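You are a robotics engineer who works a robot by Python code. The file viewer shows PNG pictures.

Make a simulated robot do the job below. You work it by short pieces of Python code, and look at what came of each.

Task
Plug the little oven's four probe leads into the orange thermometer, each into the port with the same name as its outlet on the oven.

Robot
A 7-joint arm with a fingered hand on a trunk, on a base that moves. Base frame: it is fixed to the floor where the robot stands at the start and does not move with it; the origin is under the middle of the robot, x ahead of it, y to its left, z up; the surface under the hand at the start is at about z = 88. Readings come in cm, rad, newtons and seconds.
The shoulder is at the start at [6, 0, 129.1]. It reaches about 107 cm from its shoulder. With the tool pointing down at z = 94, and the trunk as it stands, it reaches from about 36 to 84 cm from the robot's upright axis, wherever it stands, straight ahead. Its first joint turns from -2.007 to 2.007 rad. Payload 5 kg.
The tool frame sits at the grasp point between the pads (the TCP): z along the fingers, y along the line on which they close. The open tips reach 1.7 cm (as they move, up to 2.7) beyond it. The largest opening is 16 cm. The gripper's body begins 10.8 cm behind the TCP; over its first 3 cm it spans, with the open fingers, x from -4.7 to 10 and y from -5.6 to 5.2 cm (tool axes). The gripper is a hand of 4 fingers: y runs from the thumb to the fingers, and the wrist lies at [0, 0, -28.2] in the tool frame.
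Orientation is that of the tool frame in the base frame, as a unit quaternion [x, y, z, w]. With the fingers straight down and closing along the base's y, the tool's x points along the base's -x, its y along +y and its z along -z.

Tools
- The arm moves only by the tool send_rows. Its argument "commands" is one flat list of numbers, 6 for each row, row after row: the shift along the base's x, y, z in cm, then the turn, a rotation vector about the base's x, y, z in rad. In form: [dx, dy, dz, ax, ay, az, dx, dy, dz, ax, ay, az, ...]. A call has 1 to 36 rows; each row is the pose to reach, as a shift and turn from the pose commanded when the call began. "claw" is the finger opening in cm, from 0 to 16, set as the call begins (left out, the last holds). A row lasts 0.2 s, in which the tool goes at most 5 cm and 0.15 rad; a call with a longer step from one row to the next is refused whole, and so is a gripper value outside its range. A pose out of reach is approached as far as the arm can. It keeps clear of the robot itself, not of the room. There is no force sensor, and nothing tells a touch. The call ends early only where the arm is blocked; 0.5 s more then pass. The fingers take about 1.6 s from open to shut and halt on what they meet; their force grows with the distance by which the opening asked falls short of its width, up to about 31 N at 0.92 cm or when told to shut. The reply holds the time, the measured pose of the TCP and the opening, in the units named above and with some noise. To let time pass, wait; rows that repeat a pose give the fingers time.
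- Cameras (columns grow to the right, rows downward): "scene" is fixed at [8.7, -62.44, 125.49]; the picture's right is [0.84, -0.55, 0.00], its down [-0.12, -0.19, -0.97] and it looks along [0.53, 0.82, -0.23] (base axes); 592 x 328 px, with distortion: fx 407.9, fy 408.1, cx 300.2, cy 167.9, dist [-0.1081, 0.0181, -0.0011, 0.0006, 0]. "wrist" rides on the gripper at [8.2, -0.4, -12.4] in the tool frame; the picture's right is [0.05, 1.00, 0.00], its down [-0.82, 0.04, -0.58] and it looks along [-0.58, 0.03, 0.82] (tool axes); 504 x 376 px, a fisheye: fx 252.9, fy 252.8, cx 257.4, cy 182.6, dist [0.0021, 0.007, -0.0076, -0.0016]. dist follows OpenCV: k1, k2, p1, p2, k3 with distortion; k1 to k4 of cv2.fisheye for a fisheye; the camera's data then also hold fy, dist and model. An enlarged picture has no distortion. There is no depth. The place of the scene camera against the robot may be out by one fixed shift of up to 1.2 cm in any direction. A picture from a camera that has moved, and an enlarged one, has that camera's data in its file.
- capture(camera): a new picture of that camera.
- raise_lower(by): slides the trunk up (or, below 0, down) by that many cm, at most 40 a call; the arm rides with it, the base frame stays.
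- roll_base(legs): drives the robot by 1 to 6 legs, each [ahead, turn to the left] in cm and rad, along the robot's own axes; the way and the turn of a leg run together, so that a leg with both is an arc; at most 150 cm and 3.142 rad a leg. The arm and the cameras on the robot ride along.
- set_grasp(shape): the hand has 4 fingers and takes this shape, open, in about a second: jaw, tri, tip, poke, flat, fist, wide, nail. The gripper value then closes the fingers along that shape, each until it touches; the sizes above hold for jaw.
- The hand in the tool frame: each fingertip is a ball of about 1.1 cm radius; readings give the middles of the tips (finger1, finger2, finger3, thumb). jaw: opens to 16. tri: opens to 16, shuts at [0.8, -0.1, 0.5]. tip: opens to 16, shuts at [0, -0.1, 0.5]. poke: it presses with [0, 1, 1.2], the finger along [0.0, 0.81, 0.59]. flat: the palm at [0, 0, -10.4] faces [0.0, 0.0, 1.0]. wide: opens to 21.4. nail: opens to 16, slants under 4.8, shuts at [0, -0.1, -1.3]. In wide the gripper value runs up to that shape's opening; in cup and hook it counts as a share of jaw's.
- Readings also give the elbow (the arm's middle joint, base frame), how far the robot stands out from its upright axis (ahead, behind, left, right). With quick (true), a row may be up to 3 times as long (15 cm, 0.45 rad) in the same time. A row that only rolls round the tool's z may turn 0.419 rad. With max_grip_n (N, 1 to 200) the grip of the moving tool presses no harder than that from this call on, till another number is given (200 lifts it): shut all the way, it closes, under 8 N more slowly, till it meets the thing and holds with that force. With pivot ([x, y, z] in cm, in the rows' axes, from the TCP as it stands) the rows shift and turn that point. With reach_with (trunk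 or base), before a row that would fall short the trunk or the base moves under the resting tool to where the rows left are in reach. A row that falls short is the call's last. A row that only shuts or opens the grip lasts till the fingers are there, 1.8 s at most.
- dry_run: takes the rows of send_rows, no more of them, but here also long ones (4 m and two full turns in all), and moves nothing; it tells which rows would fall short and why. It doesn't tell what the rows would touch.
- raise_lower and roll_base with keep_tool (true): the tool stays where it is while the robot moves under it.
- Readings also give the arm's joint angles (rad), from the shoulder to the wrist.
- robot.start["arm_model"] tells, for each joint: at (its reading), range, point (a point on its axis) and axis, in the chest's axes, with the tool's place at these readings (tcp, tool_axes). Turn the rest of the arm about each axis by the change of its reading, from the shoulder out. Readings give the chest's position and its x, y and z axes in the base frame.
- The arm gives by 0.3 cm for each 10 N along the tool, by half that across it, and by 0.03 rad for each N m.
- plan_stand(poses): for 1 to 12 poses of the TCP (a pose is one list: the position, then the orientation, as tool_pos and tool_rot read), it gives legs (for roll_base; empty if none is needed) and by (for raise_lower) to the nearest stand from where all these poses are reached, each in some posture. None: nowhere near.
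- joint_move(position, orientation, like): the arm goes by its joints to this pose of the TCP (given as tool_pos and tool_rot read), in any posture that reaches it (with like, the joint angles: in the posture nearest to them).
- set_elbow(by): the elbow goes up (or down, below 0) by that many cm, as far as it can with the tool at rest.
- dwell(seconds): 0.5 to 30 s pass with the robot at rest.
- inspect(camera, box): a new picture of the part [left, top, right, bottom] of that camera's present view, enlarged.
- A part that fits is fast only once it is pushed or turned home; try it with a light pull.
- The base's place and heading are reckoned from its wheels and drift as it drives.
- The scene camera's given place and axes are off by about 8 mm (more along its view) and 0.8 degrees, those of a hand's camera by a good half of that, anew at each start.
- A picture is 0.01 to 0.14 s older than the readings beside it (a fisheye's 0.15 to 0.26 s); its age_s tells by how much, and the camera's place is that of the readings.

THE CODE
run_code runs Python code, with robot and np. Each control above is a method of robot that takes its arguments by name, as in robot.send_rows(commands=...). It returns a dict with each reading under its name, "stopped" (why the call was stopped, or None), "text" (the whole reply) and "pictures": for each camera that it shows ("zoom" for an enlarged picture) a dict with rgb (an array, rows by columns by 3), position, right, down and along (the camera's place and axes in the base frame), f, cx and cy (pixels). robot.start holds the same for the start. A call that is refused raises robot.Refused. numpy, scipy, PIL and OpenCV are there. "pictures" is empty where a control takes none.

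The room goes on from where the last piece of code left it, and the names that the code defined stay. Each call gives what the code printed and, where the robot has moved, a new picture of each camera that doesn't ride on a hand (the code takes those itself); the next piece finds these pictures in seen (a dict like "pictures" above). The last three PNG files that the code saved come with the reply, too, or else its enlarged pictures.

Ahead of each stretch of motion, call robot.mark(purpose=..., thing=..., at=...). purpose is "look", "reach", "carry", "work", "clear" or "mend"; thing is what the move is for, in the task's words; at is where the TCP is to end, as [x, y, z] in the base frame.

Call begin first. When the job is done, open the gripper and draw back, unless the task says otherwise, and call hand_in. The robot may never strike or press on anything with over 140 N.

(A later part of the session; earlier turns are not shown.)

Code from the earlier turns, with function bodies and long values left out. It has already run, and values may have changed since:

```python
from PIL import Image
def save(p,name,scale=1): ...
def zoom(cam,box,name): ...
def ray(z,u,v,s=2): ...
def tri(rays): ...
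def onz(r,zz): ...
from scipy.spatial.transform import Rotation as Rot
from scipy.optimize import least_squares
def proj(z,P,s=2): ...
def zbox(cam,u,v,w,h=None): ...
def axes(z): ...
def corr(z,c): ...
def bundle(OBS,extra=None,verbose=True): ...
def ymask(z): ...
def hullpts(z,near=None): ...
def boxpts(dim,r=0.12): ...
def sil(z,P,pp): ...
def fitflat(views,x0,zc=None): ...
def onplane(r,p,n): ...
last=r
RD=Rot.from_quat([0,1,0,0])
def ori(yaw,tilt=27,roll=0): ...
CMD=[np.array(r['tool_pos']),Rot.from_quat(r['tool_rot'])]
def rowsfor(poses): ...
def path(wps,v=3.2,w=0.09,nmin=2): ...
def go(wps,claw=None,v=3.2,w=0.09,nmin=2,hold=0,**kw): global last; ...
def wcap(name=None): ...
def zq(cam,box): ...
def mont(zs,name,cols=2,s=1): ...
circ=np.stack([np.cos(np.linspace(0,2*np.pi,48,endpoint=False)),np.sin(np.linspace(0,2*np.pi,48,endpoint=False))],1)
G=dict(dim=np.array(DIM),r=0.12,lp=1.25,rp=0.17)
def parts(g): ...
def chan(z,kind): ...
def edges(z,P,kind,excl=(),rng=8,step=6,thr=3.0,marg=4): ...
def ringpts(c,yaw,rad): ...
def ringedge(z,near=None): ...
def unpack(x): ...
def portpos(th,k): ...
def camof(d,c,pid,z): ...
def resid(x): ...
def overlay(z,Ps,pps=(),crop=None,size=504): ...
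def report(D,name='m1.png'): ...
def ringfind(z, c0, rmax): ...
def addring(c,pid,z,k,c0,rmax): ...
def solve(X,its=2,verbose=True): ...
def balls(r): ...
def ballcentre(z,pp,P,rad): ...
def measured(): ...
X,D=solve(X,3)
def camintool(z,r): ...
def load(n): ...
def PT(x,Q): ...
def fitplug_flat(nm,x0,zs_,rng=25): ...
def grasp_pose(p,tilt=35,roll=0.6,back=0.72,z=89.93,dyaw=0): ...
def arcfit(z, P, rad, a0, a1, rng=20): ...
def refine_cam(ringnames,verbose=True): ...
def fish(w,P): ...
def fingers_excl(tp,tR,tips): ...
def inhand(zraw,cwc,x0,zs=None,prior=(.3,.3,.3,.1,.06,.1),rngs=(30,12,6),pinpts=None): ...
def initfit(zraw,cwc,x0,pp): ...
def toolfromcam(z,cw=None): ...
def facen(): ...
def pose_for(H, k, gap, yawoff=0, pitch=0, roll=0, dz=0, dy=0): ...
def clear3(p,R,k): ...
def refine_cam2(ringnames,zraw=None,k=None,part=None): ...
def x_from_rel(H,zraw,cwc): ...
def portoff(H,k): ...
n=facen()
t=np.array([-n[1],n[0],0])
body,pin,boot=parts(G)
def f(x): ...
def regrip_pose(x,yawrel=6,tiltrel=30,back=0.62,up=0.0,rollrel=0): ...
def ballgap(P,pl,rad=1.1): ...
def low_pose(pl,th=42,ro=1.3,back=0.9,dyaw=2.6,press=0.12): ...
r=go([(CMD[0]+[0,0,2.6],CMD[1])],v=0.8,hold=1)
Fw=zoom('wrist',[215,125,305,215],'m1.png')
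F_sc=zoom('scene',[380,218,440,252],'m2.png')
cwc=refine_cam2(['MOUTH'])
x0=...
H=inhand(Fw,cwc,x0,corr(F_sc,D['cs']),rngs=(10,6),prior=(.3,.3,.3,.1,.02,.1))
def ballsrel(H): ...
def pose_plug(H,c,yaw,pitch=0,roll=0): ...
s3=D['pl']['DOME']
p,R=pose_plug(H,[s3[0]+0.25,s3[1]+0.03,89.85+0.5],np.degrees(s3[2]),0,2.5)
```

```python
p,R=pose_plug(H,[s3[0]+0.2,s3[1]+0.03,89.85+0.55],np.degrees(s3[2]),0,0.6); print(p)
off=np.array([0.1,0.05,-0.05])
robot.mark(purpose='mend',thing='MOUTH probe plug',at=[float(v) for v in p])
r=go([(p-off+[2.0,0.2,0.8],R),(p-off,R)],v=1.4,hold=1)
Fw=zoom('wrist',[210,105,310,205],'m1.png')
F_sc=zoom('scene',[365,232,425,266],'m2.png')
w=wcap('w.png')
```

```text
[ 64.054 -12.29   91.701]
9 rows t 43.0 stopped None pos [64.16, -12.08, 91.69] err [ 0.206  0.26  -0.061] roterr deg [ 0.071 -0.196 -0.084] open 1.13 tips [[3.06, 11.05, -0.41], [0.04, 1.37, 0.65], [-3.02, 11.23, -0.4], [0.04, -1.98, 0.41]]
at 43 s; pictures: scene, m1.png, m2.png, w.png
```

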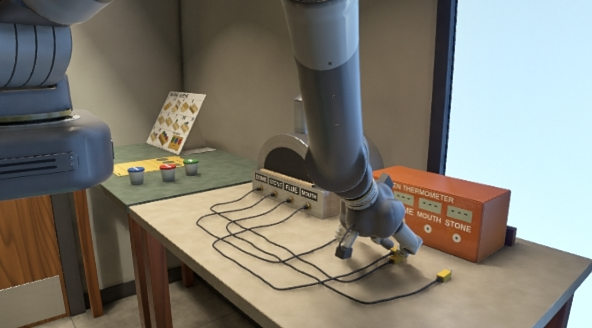

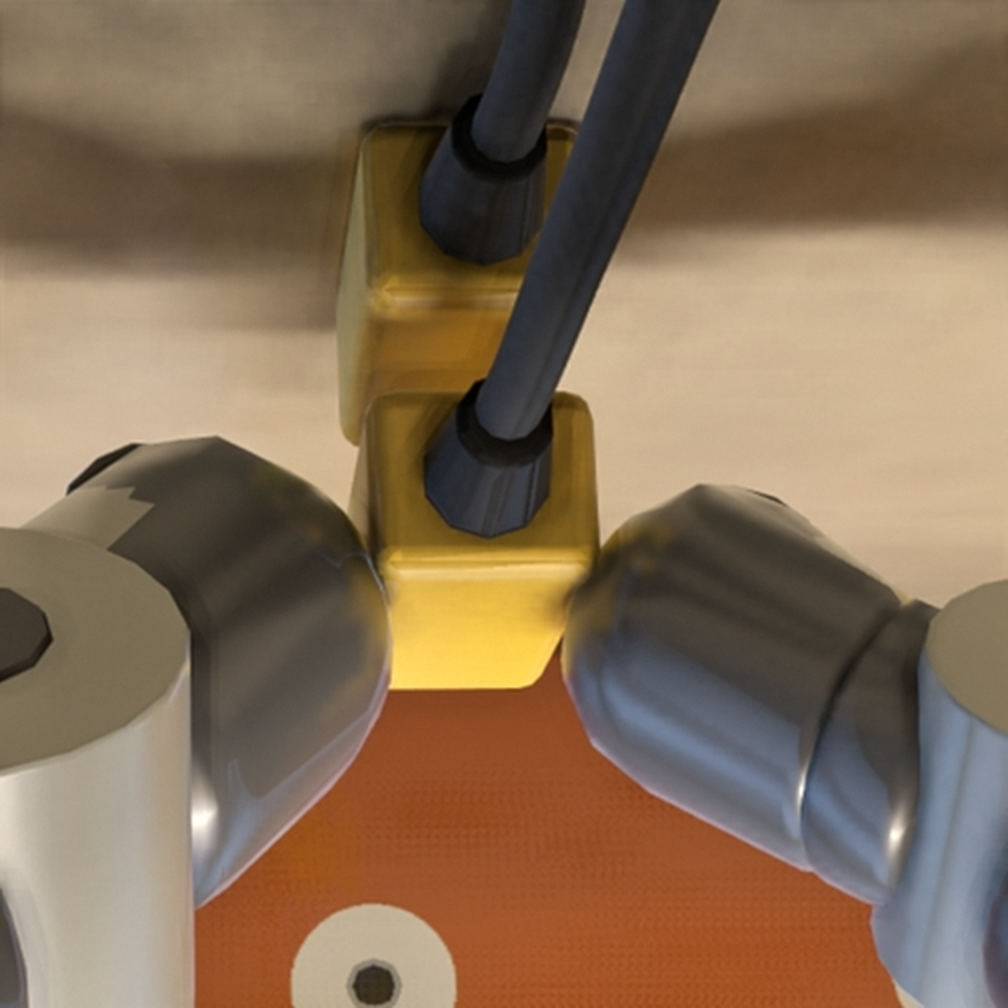

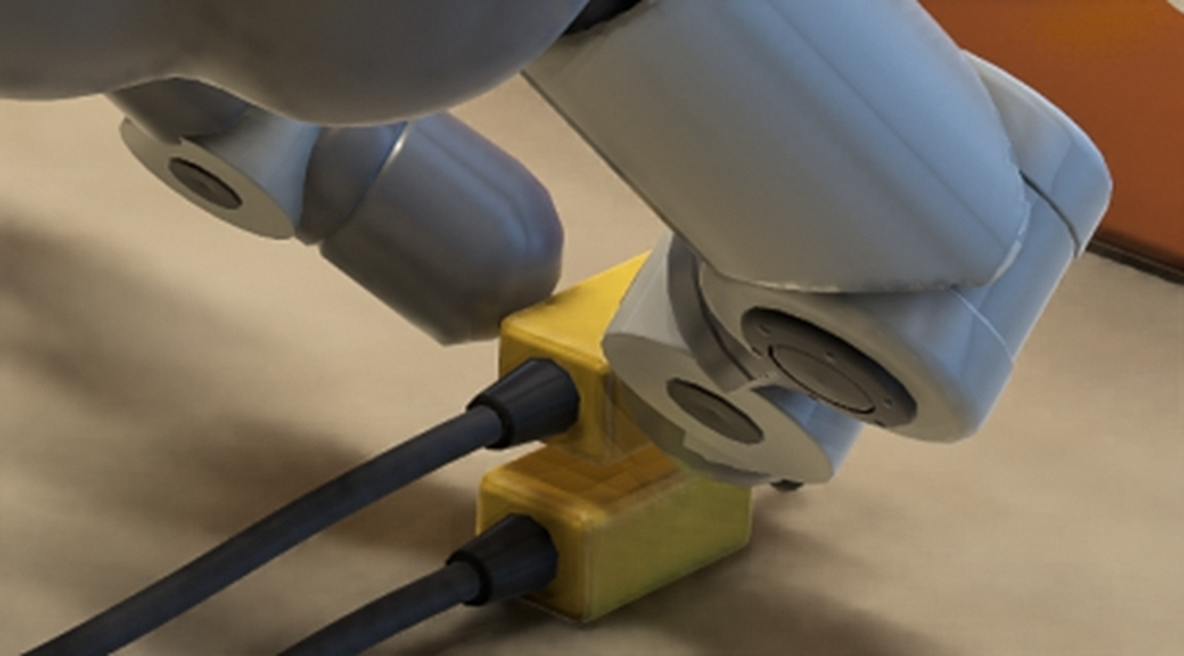

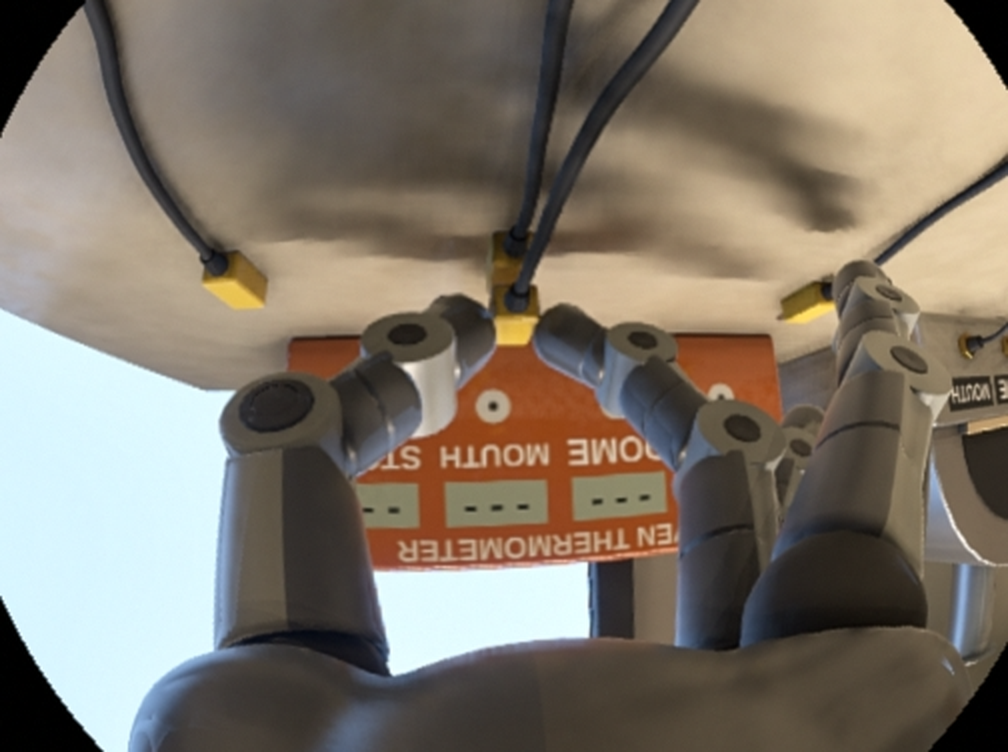

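```python
c0=CMD[0].copy()
robot.mark(purpose='mend',thing='MOUTH probe plug',at=[float(v) for v in c0+[0,-0.05,-1.45]])
r=go([(c0+[0,-0.05,-0.5],CMD[1]),(c0+[0,-0.05,-1.45],CMD[1])],v=0.4,hold=1)
Fw=zoom('wrist',[210,115,310,215],'m1.png')
F_sc=zoom('scene',[365,236,425,270],'m2.png')
```

```text
7 rows t 44.6 stopped None pos [64.11, -12.24, 90.3] err [ 0.156  0.15  -0.001] roterr deg [ 0.079 -0.302 -0.091] open 1.09 tips [[3.06, 11.05, -0.41], [-0.02, 1.38, 0.54], [-3.02, 11.23, -0.4], [0.01, -1.91, 0.37]]
at 45 s; pictures: scene, m1.png, m2.png
```

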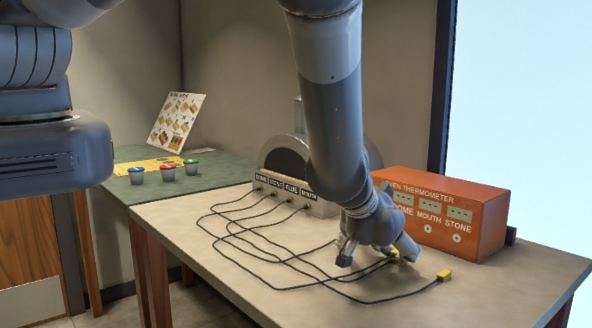

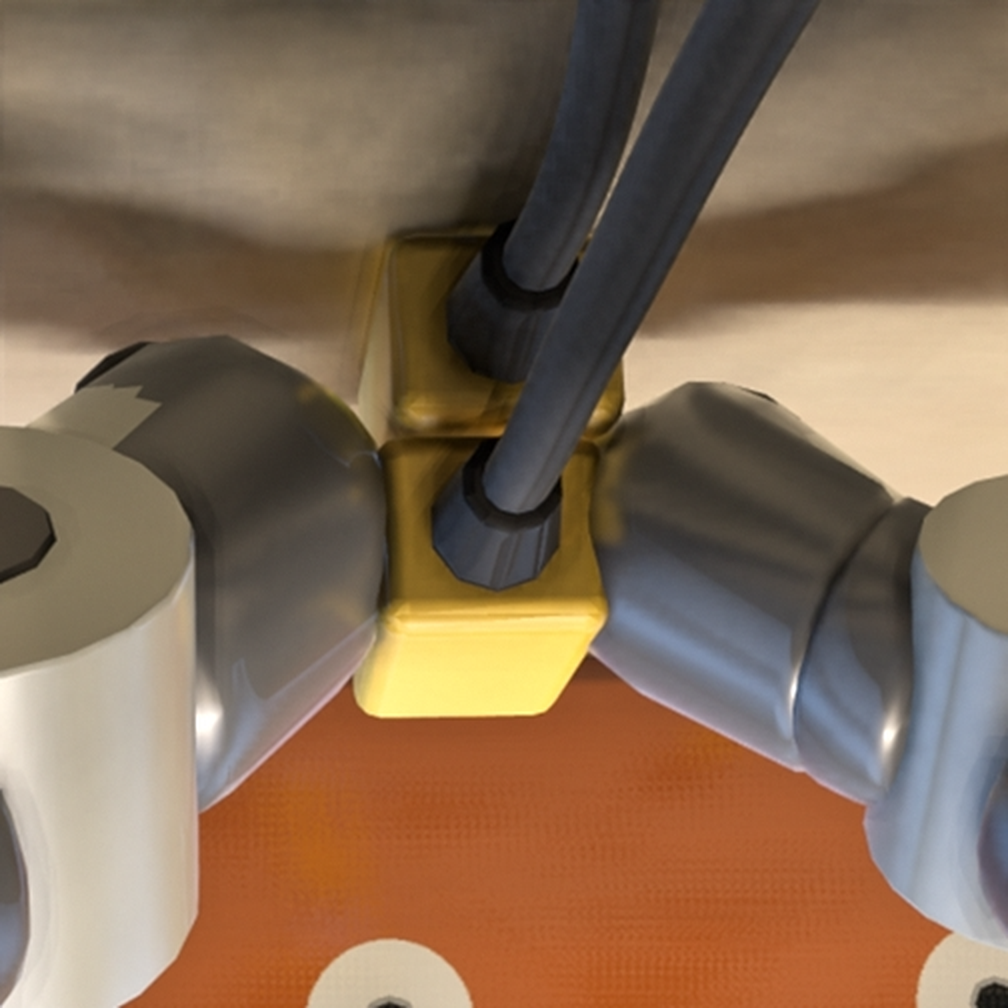

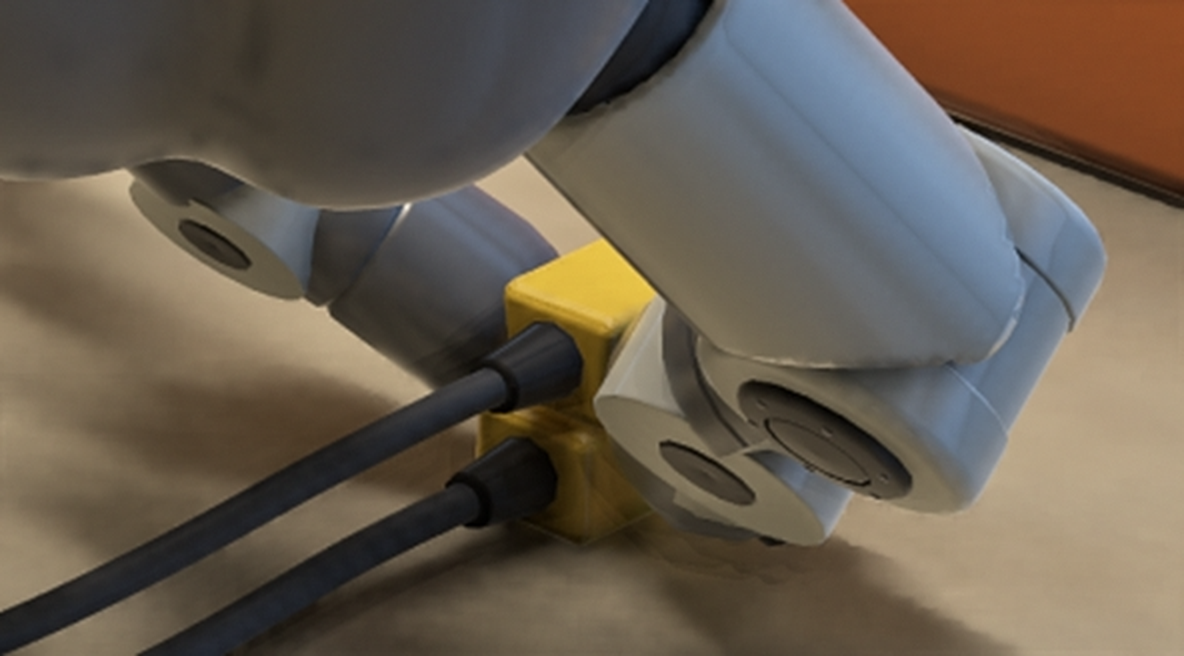

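```python
c0=CMD[0].copy()
robot.mark(purpose='carry',thing='MOUTH probe plug',at=[70.9,-11.5,92.6])
r=go([(c0+[0.3,0.03,1.0],CMD[1])],claw=0,max_grip_n=15,v=0.5,hold=3)
Fw=zoom('wrist',[215,130,305,220],'m1.png')
F_sc=zoom('scene',[365,232,425,266],'m2.png')
```

```text
7 rows t 46.1 stopped None pos [64.18, -12.28, 91.06] err [-0.074  0.08  -0.241] roterr deg [ 0.071 -0.196 -0.084] open 1.05 tips [[2.99, 9.53, 0.36], [-0.05, 1.17, 0.56], [-3.0, 10.25, 0.19], [0.04, -1.85, 0.4]]
at 46 s; pictures: scene, m1.png, m2.png
```

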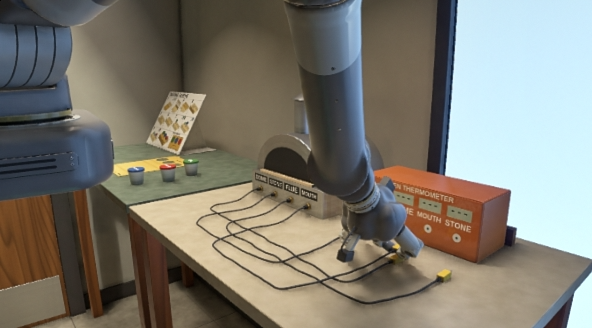

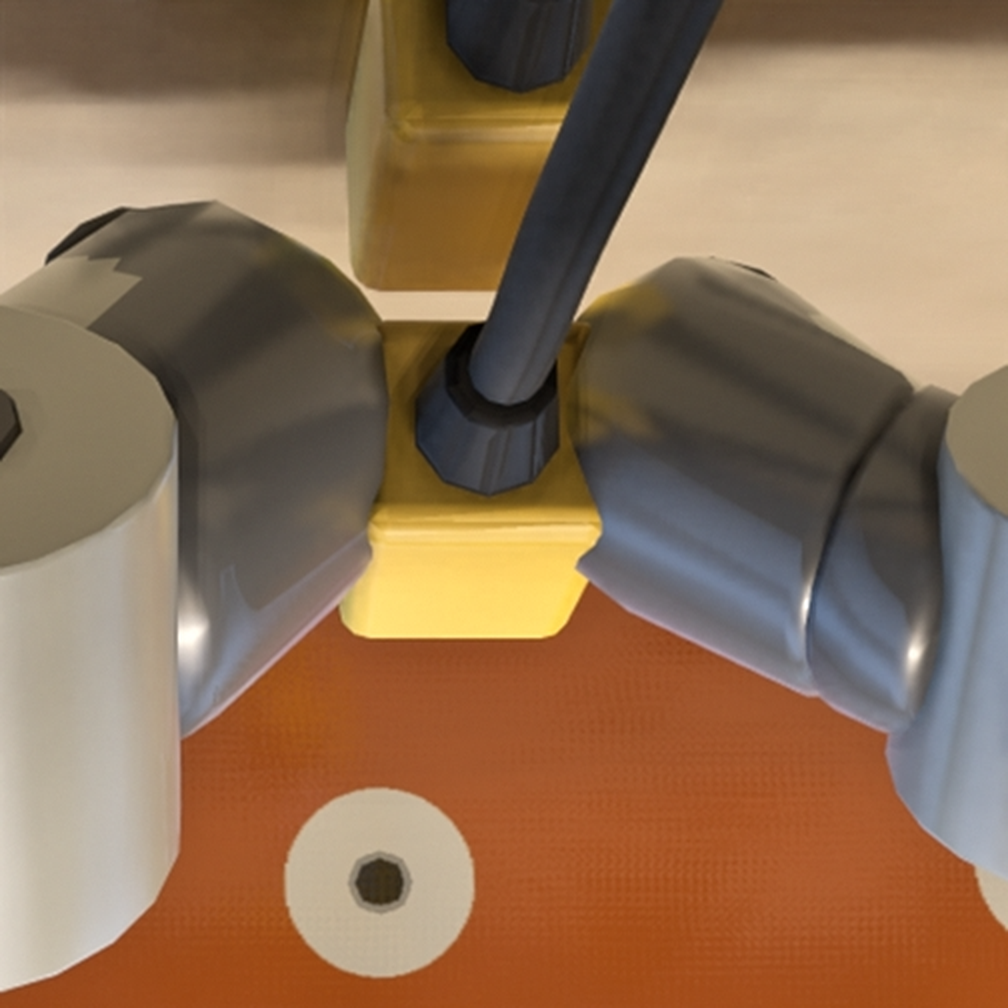

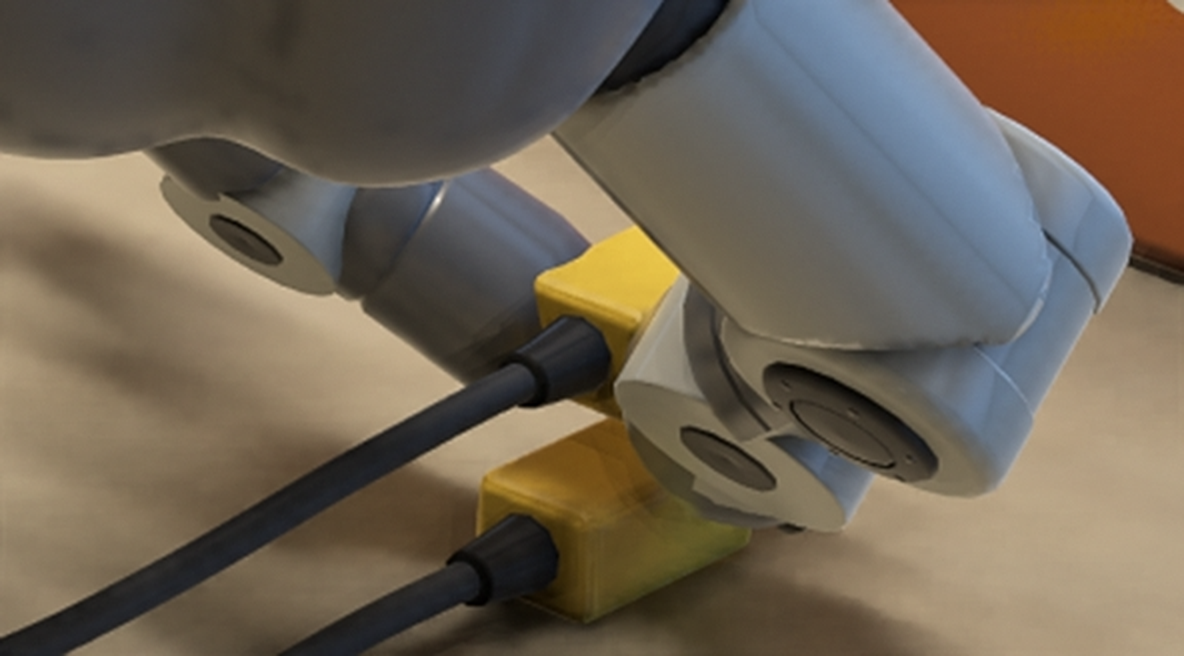

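```python
def manualfit(zraw,cwc,x0,pp,zs=None,pps=None,prior=(.3,.3,.3,.1,.05,.1),dim=(2.98,1.49,1.27)):
    zw=corr(zraw,cwc); tp,tR=toolfromcam(zw); body=boxpts(dim,0.12); pin=parts(G)[1]; x0=np.array(x0,float)
    def f(y):
        r=[sil(zw,PT(y[:6],body),np.array(pp,float))/1.5,(y[:6]-x0)/np.array(prior)]
        if zs is not None: r+=[sil(zs,PT(y[:6],body)+y[6:9],np.array(pps,float))/1.5]
        r.append(y[6:9]/0.06)
        return np.concatenate(r)
    s=least_squares(f,np.r_[x0,0,0,0]); x=s.x[:6]; Rp=Rot.from_euler('ZYX',x[3:6]); tip=PT(x,np.array([[G['dim'][0]/2+G['lp'],0,0]]))[0]
    C=np.linalg.inv(s.jac.T@s.jac)
    print('plug',x[:3],'yaw,pitch,roll',np.degrees(x[3:]),'+-',np.degrees(np.sqrt(np.diag(C))[3:6]),'res',np.round(s.fun*1.5,0),'tip',tip)
    print('tool by vision',tp,'vs cmd',tp-CMD[0],np.degrees((tR*CMD[1].inv()).as_rotvec()))
    rel=(tR.inv().apply(x[:3]-tp),tR.inv()*Rp); print('in tool',rel[0],np.degrees(rel[1].as_euler('ZYX')),'tip in tool',tR.inv().apply(tip-tp))
    boot=np.r_[np.c_[np.full(48,-1.49),circ*0.41],np.c_[np.full(48,-2.38),circ*0.29]]
    ims=[overlay(zw,[PT(x,body),PT(x,pin),PT(x,boot[:48]),PT(x,boot[48:])],[np.array(pp,float)])]
    if zs is not None: ims.append(overlay(zs,[PT(x,body),PT(x,pin),PT(x,boot)]))
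    return dict(x=x,tip=tip,R=Rp,tp=tp,tR=tR,rel=rel,ims=ims,zw=zw)
cwc=refine_cam2(['MOUTH'])
pp=[(400,321),(440,322),(570,324),(602,520),(560,628),(540,639),(450,639),(370,638),(342,615),(585,582)]
pps=[(535,285),(538,320),(548,270),(600,243),(632,227),(590,405),(615,416)]
H=manualfit(Fw,cwc,[65.6,-12.2,90.7,0.115,0,0.0],pp,corr(F_sc,D['cs']),pps); ballsrel(H)
Image.fromarray(H['ims'][0]).save('m1.png');Image.fromarray(H['ims'][1]).save('m2.png')
for yo in (0,1.5):
    p,R=pose_for(H,'MOUTH',-1.39,yo,roll=0); print(yo,p,np.degrees((R*RD.inv()).as_euler('ZXY')),'finger3 clearance when home',clear3(p,R,'MOUTH'))
```

```text
cam dp [-0.016 -0.02   0.11   0.    -0.     0.   ] [('MOUTH', 71, np.float64(0.39))]
plug [ 65.746 -12.332  90.807] yaw,pitch,roll [10.935 -0.26   1.844] +- [0.315 0.33  0.465] res [ 1.  0. -1. -2. -5.  1.  1.  0. -3.  2.  1. -1.  1.  1. -0.  0.  3. -3.  1.  0. -1.  0.  1. -2.  1. -1.] tip [ 68.559 -11.789  90.82 ]
tool by vision [ 64.437 -12.403  91.045] vs cmd [ 0.183 -0.044 -0.257] [-0.033 -0.164 -0.126]
in tool [-0.8   -0.188  1.049] [179.542 -42.66  178.043] tip in tool [-2.906 -0.171  2.991]
thumb, finger in plug frame [-1.067 -1.651 -0.157] [-0.875  1.368 -0.094]
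0 [ 73.074 -10.999  92.37 ] [  6.116   2.268 -42.647] finger3 clearance when home -0.7222554902937739
1.5 [ 73.078 -11.071  92.37 ] [  7.616   2.268 -42.647] finger3 clearance when home -0.4517348178690552
at 46 s; pictures: m1.png, m2.png
```

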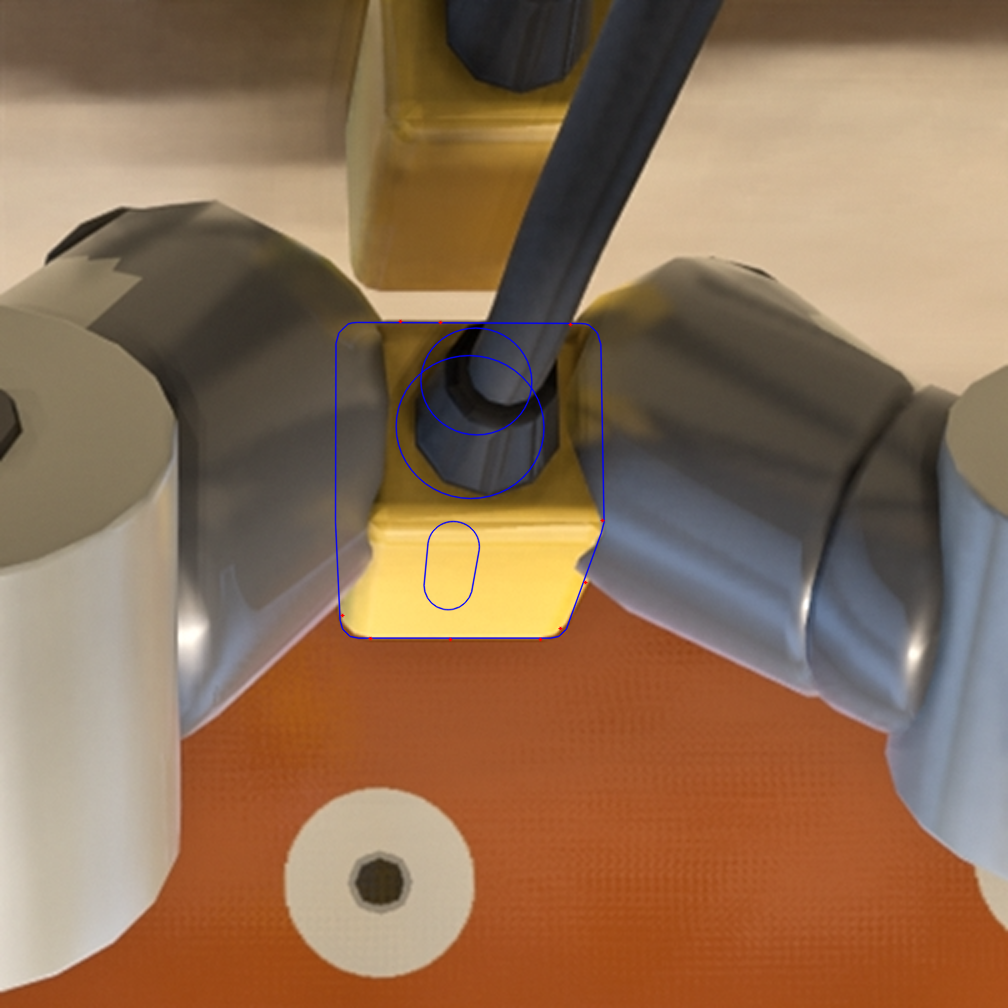

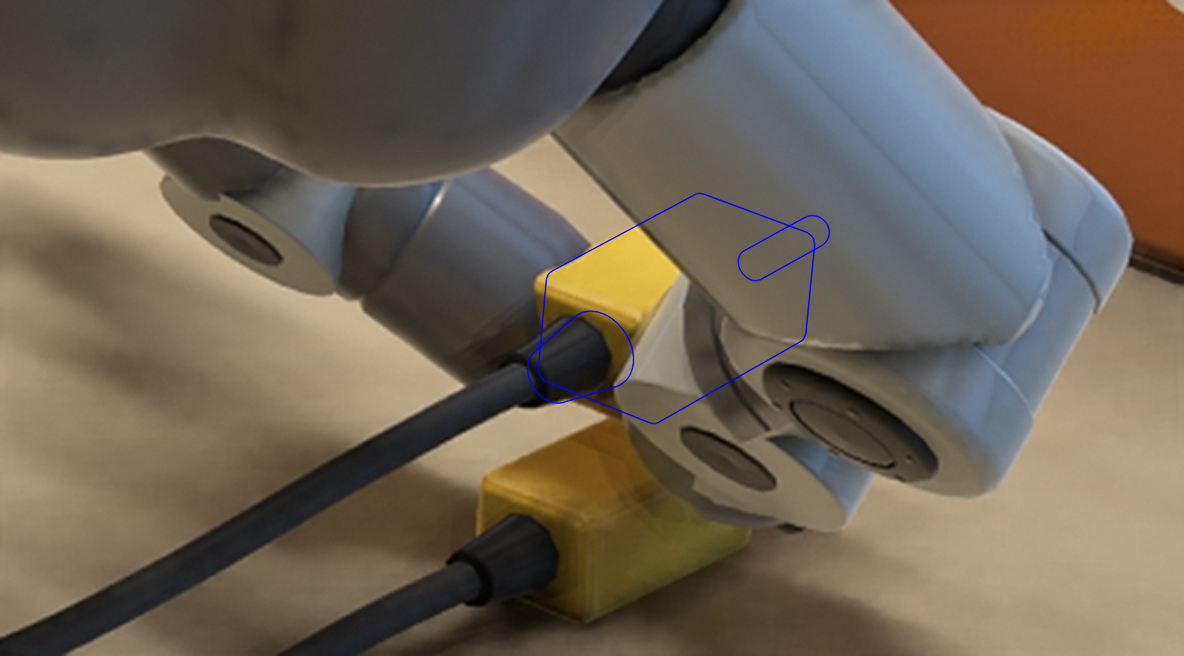

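```python
def manualfit(zraw,cwc,x0,pp,bootc=None,zs=None,pps=None,prior=(.3,.3,.3,.1,.05,.1),dim=(2.98,1.49,1.27),pinpts=None):
    zw=corr(zraw,cwc); tp,tR=toolfromcam(zw); body=boxpts(dim,0.12); pin=parts(G)[1]; x0=np.array(x0,float)
    def f(y):
        r=[sil(zw,PT(y[:6],body),np.array(pp,float))/1.5]
        if bootc is not None: r.append((proj(zw,PT(y[:6],np.array([[-1.49,0,0],[-2.38,0,0]])))[:len(bootc)]-np.array(bootc)).ravel()/np.array([1.5,3,2,5])[:2*len(bootc)])
        if pinpts is not None: r.append(sil(zw,PT(y[:6],pin),np.array(pinpts,float))/1.5)
        if zs is not None: r+=[sil(zs,PT(y[:6],body)+y[6:9],np.array(pps,float))/1.5]
        r+=[(y[:6]-x0)/np.array(prior),y[6:9]/0.06]
        return np.concatenate(r)
    s=least_squares(f,np.r_[x0,0,0,0]); x=s.x[:6]; Rp=Rot.from_euler('ZYX',x[3:6]); tip=PT(x,np.array([[G['dim'][0]/2+G['lp'],0,0]]))[0]
    C=np.linalg.inv(s.jac.T@s.jac)
    print('plug',x[:3],'yaw,pitch,roll',np.degrees(x[3:]),'+-',np.degrees(np.sqrt(np.diag(C))[3:6]),'res',np.round(s.fun*1.5,0),'tip',tip)
    print('tool by vision',tp,'vs cmd',tp-CMD[0],np.degrees((tR*CMD[1].inv()).as_rotvec()))
    rel=(tR.inv().apply(x[:3]-tp),tR.inv()*Rp); print('in tool',rel[0],np.degrees(rel[1].as_euler('ZYX')),'tip in tool',tR.inv().apply(tip-tp))
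    boot=np.r_[np.c_[np.full(48,-1.49),circ*0.40],np.c_[np.full(48,-2.38),circ*0.29]]
    ims=[overlay(zw,[PT(x,body),PT(x,pin),PT(x,boot[:48]),PT(x,boot[48:])],[np.array(pp,float)])]
    if zs is not None: ims.append(overlay(zs,[PT(x,body),PT(x,pin),PT(x,boot)]))
    return dict(x=x,tip=tip,R=Rp,tp=tp,tR=tR,rel=rel,ims=ims,zw=zw)
pp=[(400,321),(440,322),(570,324),(560,628),(540,639),(450,639),(370,638),(341,615),(585,582)]
H=manualfit(Fw,cwc,[65.6,-12.2,90.7,0.115,0,0.0],pp,[(487,423),(502,378)],corr(F_sc,D['cs']),pps); ballsrel(H)
Image.fromarray(H['ims'][0]).save('m1.png');Image.fromarray(H['ims'][1]).save('m2.png')
for yo in (0,1.5):
    p,R=pose_for(H,'MOUTH',-1.39,yo,roll=0); print(yo,p,np.degrees((R*RD.inv()).as_euler('ZXY')),'finger3 clearance when home',clear3(p,R,'MOUTH'))
```

```text
plug [ 65.965 -12.243  90.752] yaw,pitch,roll [ 8.487 -0.998  1.538] +- [0.191 0.273 0.492] res [ 0. -0. -1. -2.  0.  1. -0. -3. -2.  0.  0. -1. -0.  2. -3.  0.  1.  1.  1.  1.  2. -0.  0.  0. -1.  0. -3.  2. -2.] tip [ 68.798 -11.82   90.802]
tool by vision [ 64.437 -12.403  91.045] vs cmd [ 0.183 -0.044 -0.257] [-0.033 -0.164 -0.126]
in tool [-0.929 -0.144  1.25 ] [-177.25   -41.715  175.555] tip in tool [-3.065 -0.247  3.156]
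thumb, finger in plug frame [-1.227 -1.748 -0.091] [-1.161  1.276 -0.013]
0 [ 72.856 -11.135  92.451] [  8.507   2.613 -41.841] finger3 clearance when home -0.0919311259826543
1.5 [ 72.864 -11.213  92.451] [ 10.007   2.613 -41.841] finger3 clearance when home 0.1775547239398667
at 46 s; pictures: m1.png, m2.png
```

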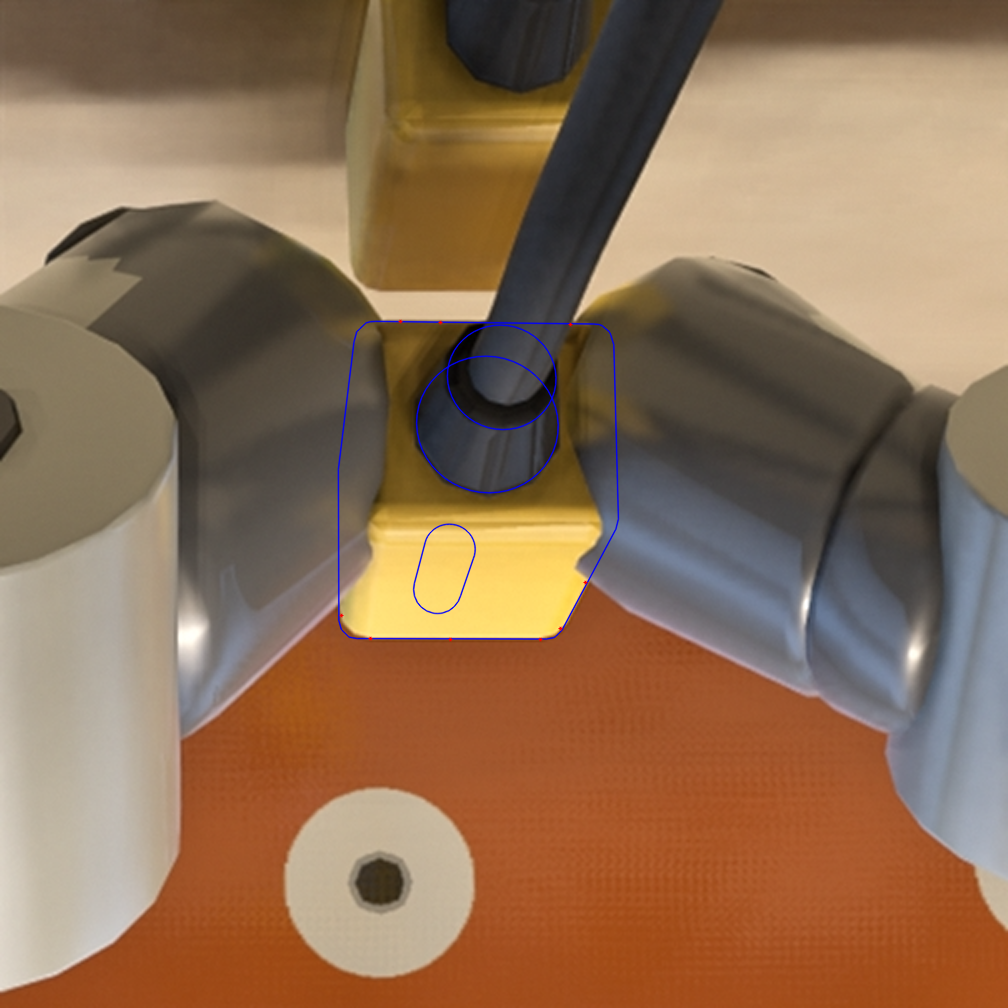

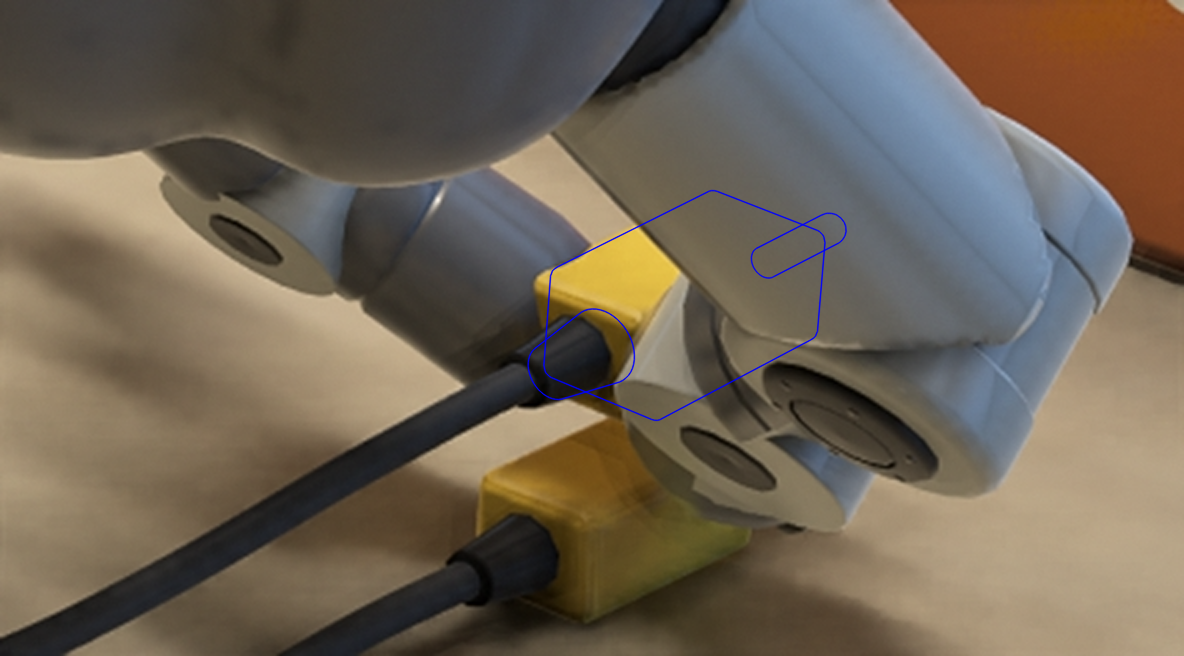

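```python
DM=(2.95,1.47,1.25)
H=manualfit(Fw,cwc,H['x'],pp,[(487,423),(502,378)],corr(F_sc,D['cs']),pps,dim=DM); ballsrel(H)
p,R=pose_for(H,'MOUTH',0.6,1.0,roll=0); print(p)
off=np.array([0.18,0.03,-0.15])
robot.mark(purpose='carry',thing='MOUTH probe plug',at=[float(v) for v in p])
r=go([(p-off-2.0*n+[0,0,0.1],R),(p-off,R)],v=1.2,hold=1)
Fw=zoom('wrist',[215,130,305,220],'m1.png')
F_sc=zoom('scene',[385,215,445,249],'m2.png')
w=wcap('w.png')
```

```text
plug [ 65.847 -12.27   90.783] yaw,pitch,roll [ 8.522 -1.269  1.744] +- [0.19  0.275 0.493] res [ 0. -0. -0. -2.  0.  1.  0. -2. -1.  0. -0. -0. -1.  2. -4.  1.  1.  1.  1.  2. -1. -0.  0.  0. -0.  0. -2.  1. -1.] tip [ 68.68  -11.846  90.846]
tool by vision [ 64.437 -12.403  91.045] vs cmd [ 0.183 -0.044 -0.257] [-0.033 -0.164 -0.126]
in tool [-0.862 -0.147  1.145] [-177.336  -41.449  175.818] tip in tool [-3.007 -0.247  3.041]
thumb, finger in plug frame [-1.109 -1.739 -0.113] [-1.04   1.285 -0.045]
[ 71.007 -11.419  92.424]
10 rows t 48.3 stopped None pos [71.07, -11.42, 92.36] err [ 0.243  0.029 -0.214] roterr deg [ 0.201 -0.213 -0.131] open 1.05 tips [[2.99, 9.53, 0.36], [-0.05, 1.17, 0.56], [-3.0, 10.25, 0.19], [0.04, -1.85, 0.4]]
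at 48 s; pictures: scene, m1.png, m2.png, w.png
```

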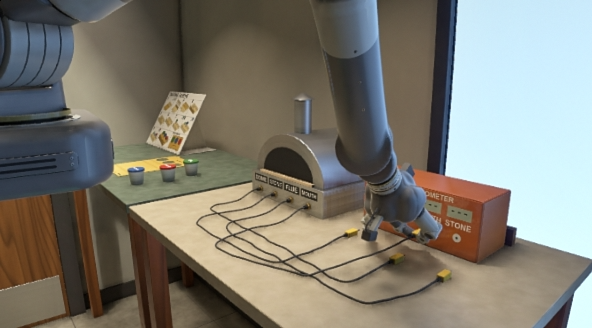

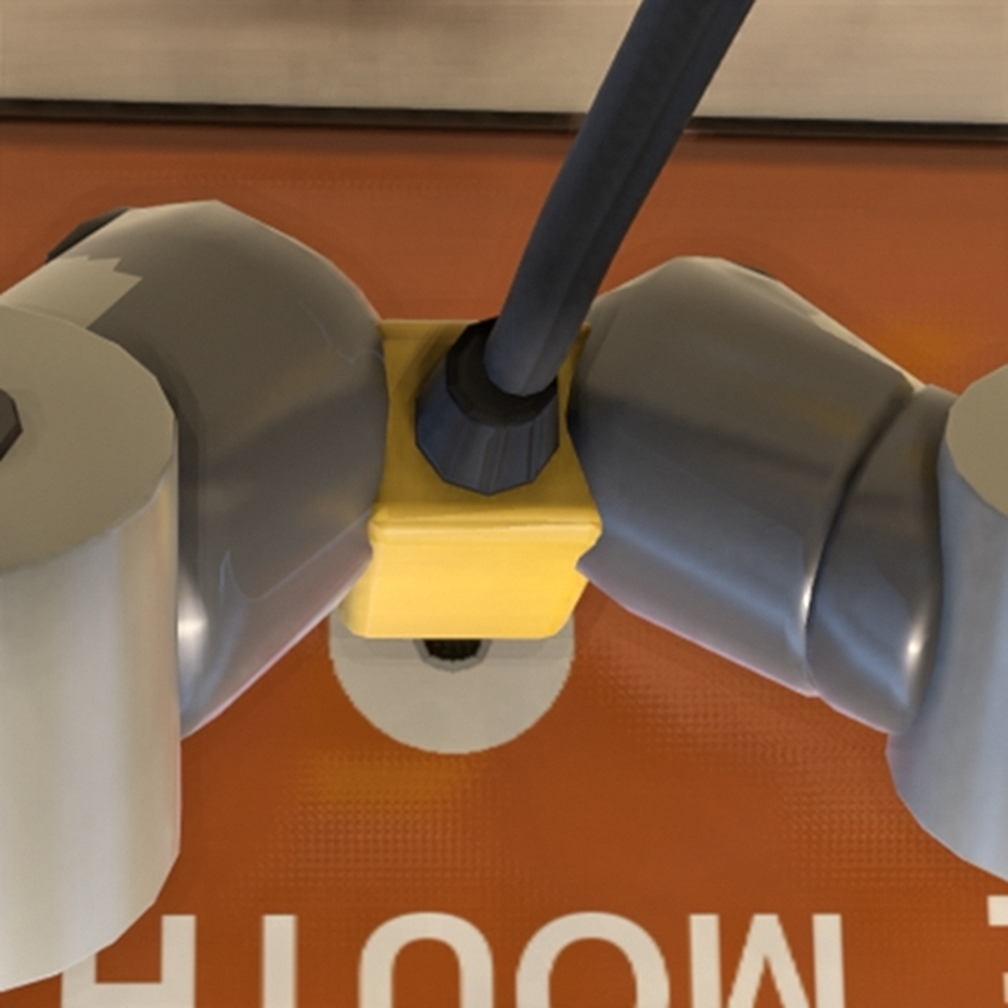

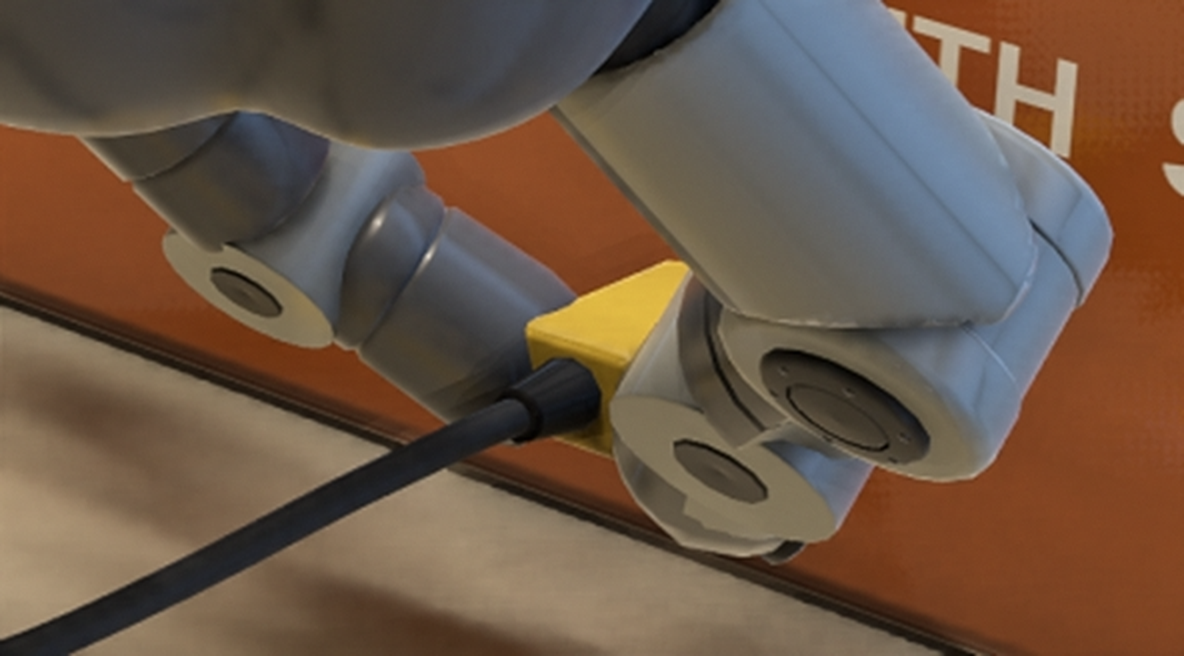

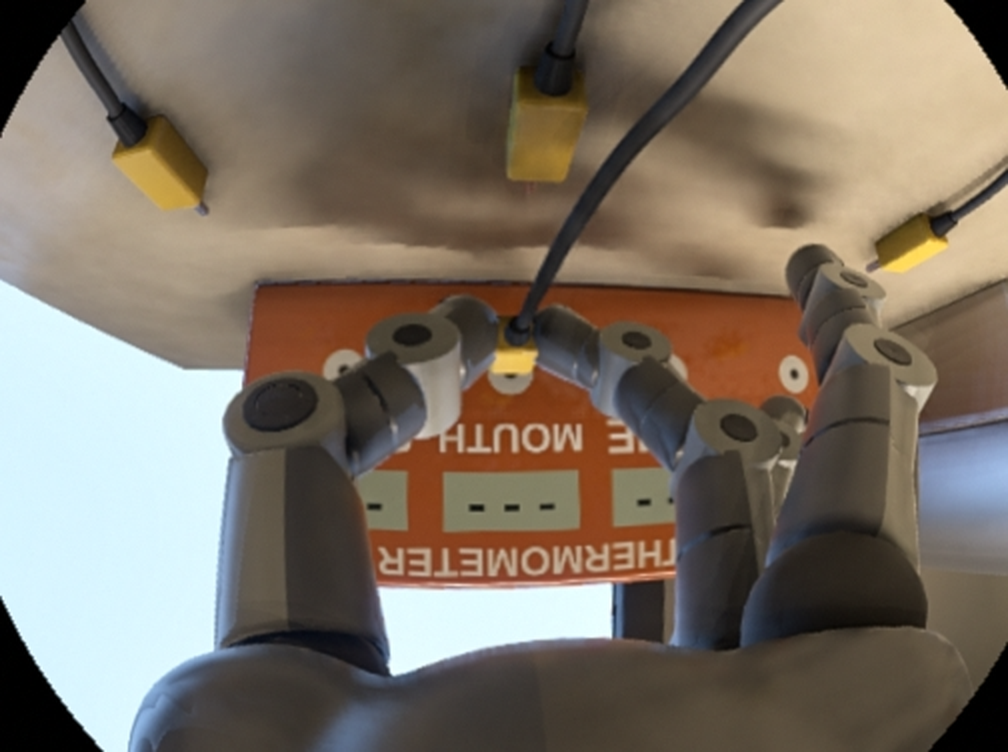

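```python
cwc=refine_cam2(['FLUE'],Fw,'MOUTH',H)
pps2=[(526,330),(528,362),(540,317),(620,283),(670,260),(570,445),(605,456)]
H2=manualfit(Fw,cwc,x_from_rel(H,Fw,cwc),pp,[(487,423),(502,378)],corr(F_sc,D['cs']),pps2,dim=DM)
o=portoff(H2,'MOUTH'); P=portpos(D['th'],'MOUTH')
Image.fromarray(overlay(H2['zw'],[PT(H2['x'],body),PT(H2['x'],pin),ringpts(P,D['th'][3],D['th'][5]),ringpts(P,D['th'][3],0.22)],crop=1.1,size=900)).save('m1.png')
Image.fromarray(H2['ims'][1]).save('m2.png')
```

```text
cam dp [-0.057  0.016 -0.152 -0.     0.    -0.001] [('FLUE', 67, np.float64(0.53)), ('MOUTH', 88, np.float64(0.51))]
plug [ 72.221 -11.505  92.032] yaw,pitch,roll [ 7.258 -0.41   0.165] +- [0.189 0.266 0.495] res [ 0.  0.  0. -2. -0.  1.  0. -1. -0.  0. -1. -0. -2.  1. -3.  2.  0.  1.  2.  1.  0.  0. -0. -0. -0.  0. -1.  0. -1.] tip [ 75.063 -11.143  92.052]
tool by vision [ 70.74  -11.614  92.337] vs cmd [-0.087 -0.165 -0.237] [ 0.089 -0.199 -0.19 ]
in tool [-0.904 -0.144  1.208] [-177.348  -41.248  175.928] tip in tool [-3.055 -0.244  3.097]
tip from port: along -0.812 left -0.181 up -0.081  yaw off 0.81 pitch -0.41
at 48 s; pictures: m1.png, m2.png
```

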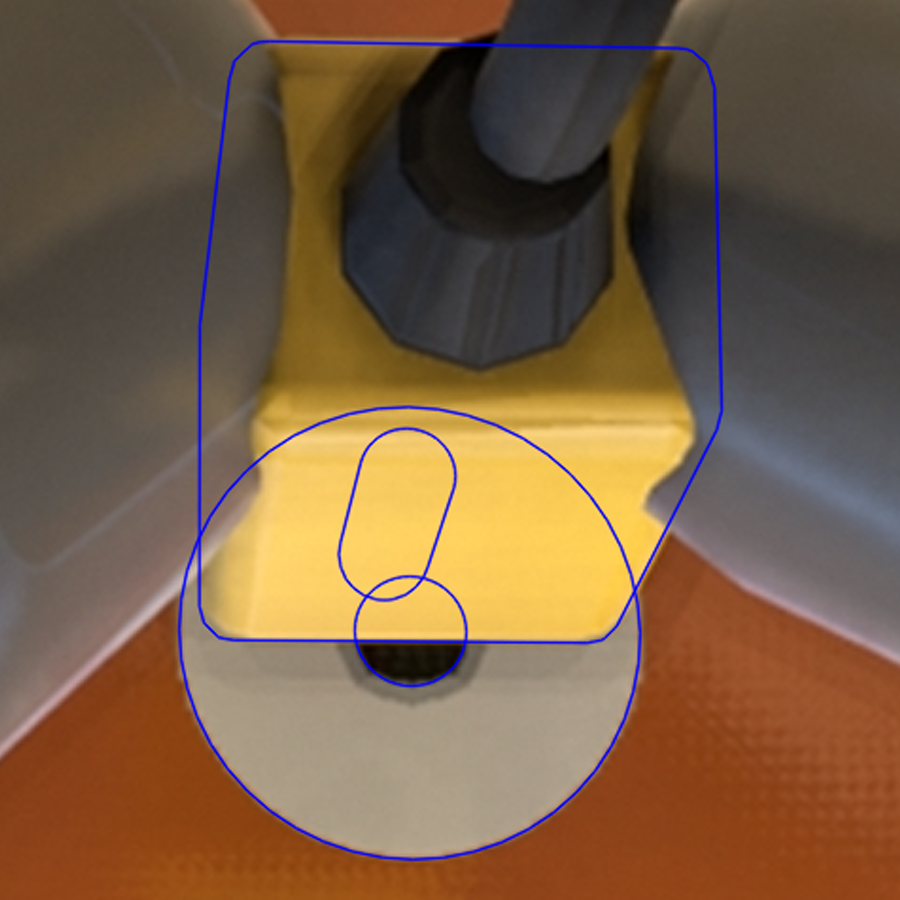

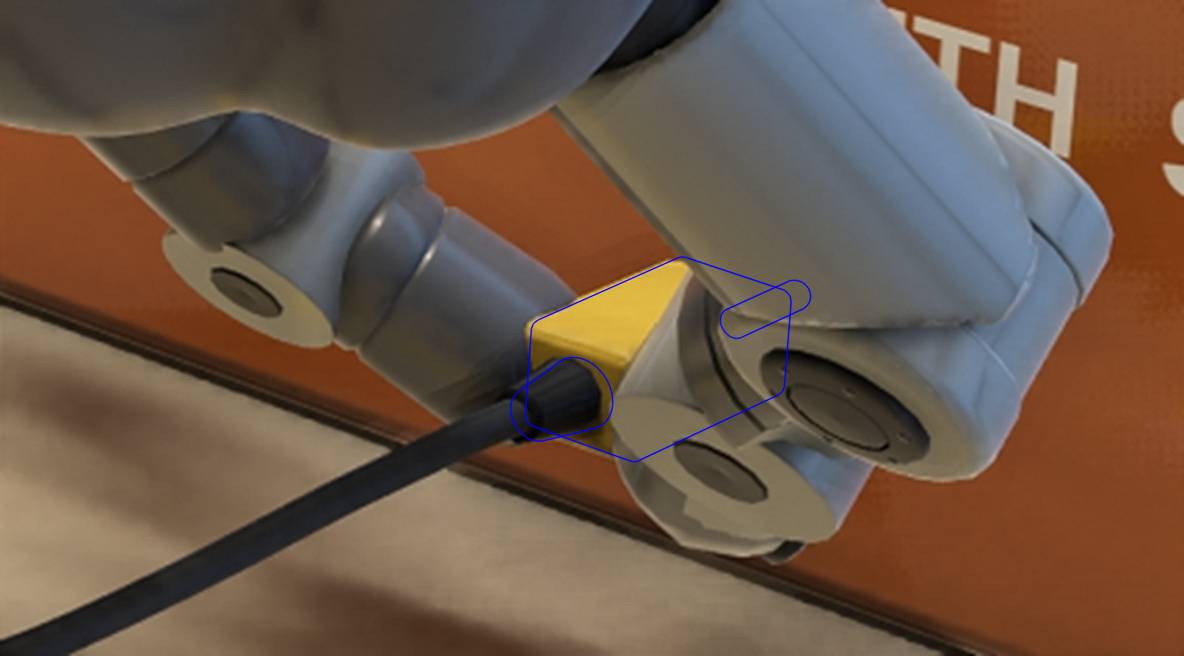

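```python
p1=CMD[0]+0.62*n+0.18*t+[0,0,0.08]
robot.mark(purpose='work',thing='MOUTH probe plug',at=[float(v) for v in p1+1.6*n])
r=go([(p1,CMD[1])],v=0.4,hold=1)
Fw=zq('wrist',[215,130,305,220]); save(Fw,'m2.png',2)
cwc=refine_cam2(['FLUE'],Fw,'MOUTH',H2)
def track(H,zraw,cwc):
    x=x_from_rel(H,zraw,cwc); Hn=dict(H); Hn['x']=x; Hn['tip']=PT(x,np.array([[G['dim'][0]/2+G['lp'],0,0]]))[0]; Hn['zw']=corr(zraw,cwc)
    tp,tR=toolfromcam(Hn['zw']); print('tool vs cmd',tp-CMD[0]); return Hn
def showport(H,k,name='m1.png'):
    P=portpos(D['th'],k); body,pin,boot=parts(G)
    Image.fromarray(overlay(H['zw'],[PT(H['x'],body),PT(H['x'],pin),ringpts(P,D['th'][3],D['th'][5]),ringpts(P,D['th'][3],0.22)],crop=1.3,size=900)).save(name)
H3=track(H2,Fw,cwc); o=portoff(H3,'MOUTH'); showport(H3,'MOUTH')
```

```text
4 rows t 49.3 stopped None pos [71.51, -11.06, 92.47] err [ 0.087  0.14  -0.184] roterr deg [ 0.115 -0.475 -0.175] open 1.05 tips [[2.99, 9.53, 0.36], [-0.05, 1.17, 0.56], [-3.0, 10.25, 0.19], [0.04, -1.85, 0.4]]
cam dp [ 0.068 -0.06  -0.011  0.     0.001 -0.001] [('FLUE', 65, np.float64(0.53)), ('MOUTH', 69, np.float64(0.3))]
tool vs cmd [ 0.025 -0.027 -0.185]
tip from port: along -0.065 left 0.117 up 0.062  yaw off 0.72 pitch -0.55
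at 49 s; pictures: scene, m2.png, m1.png
```

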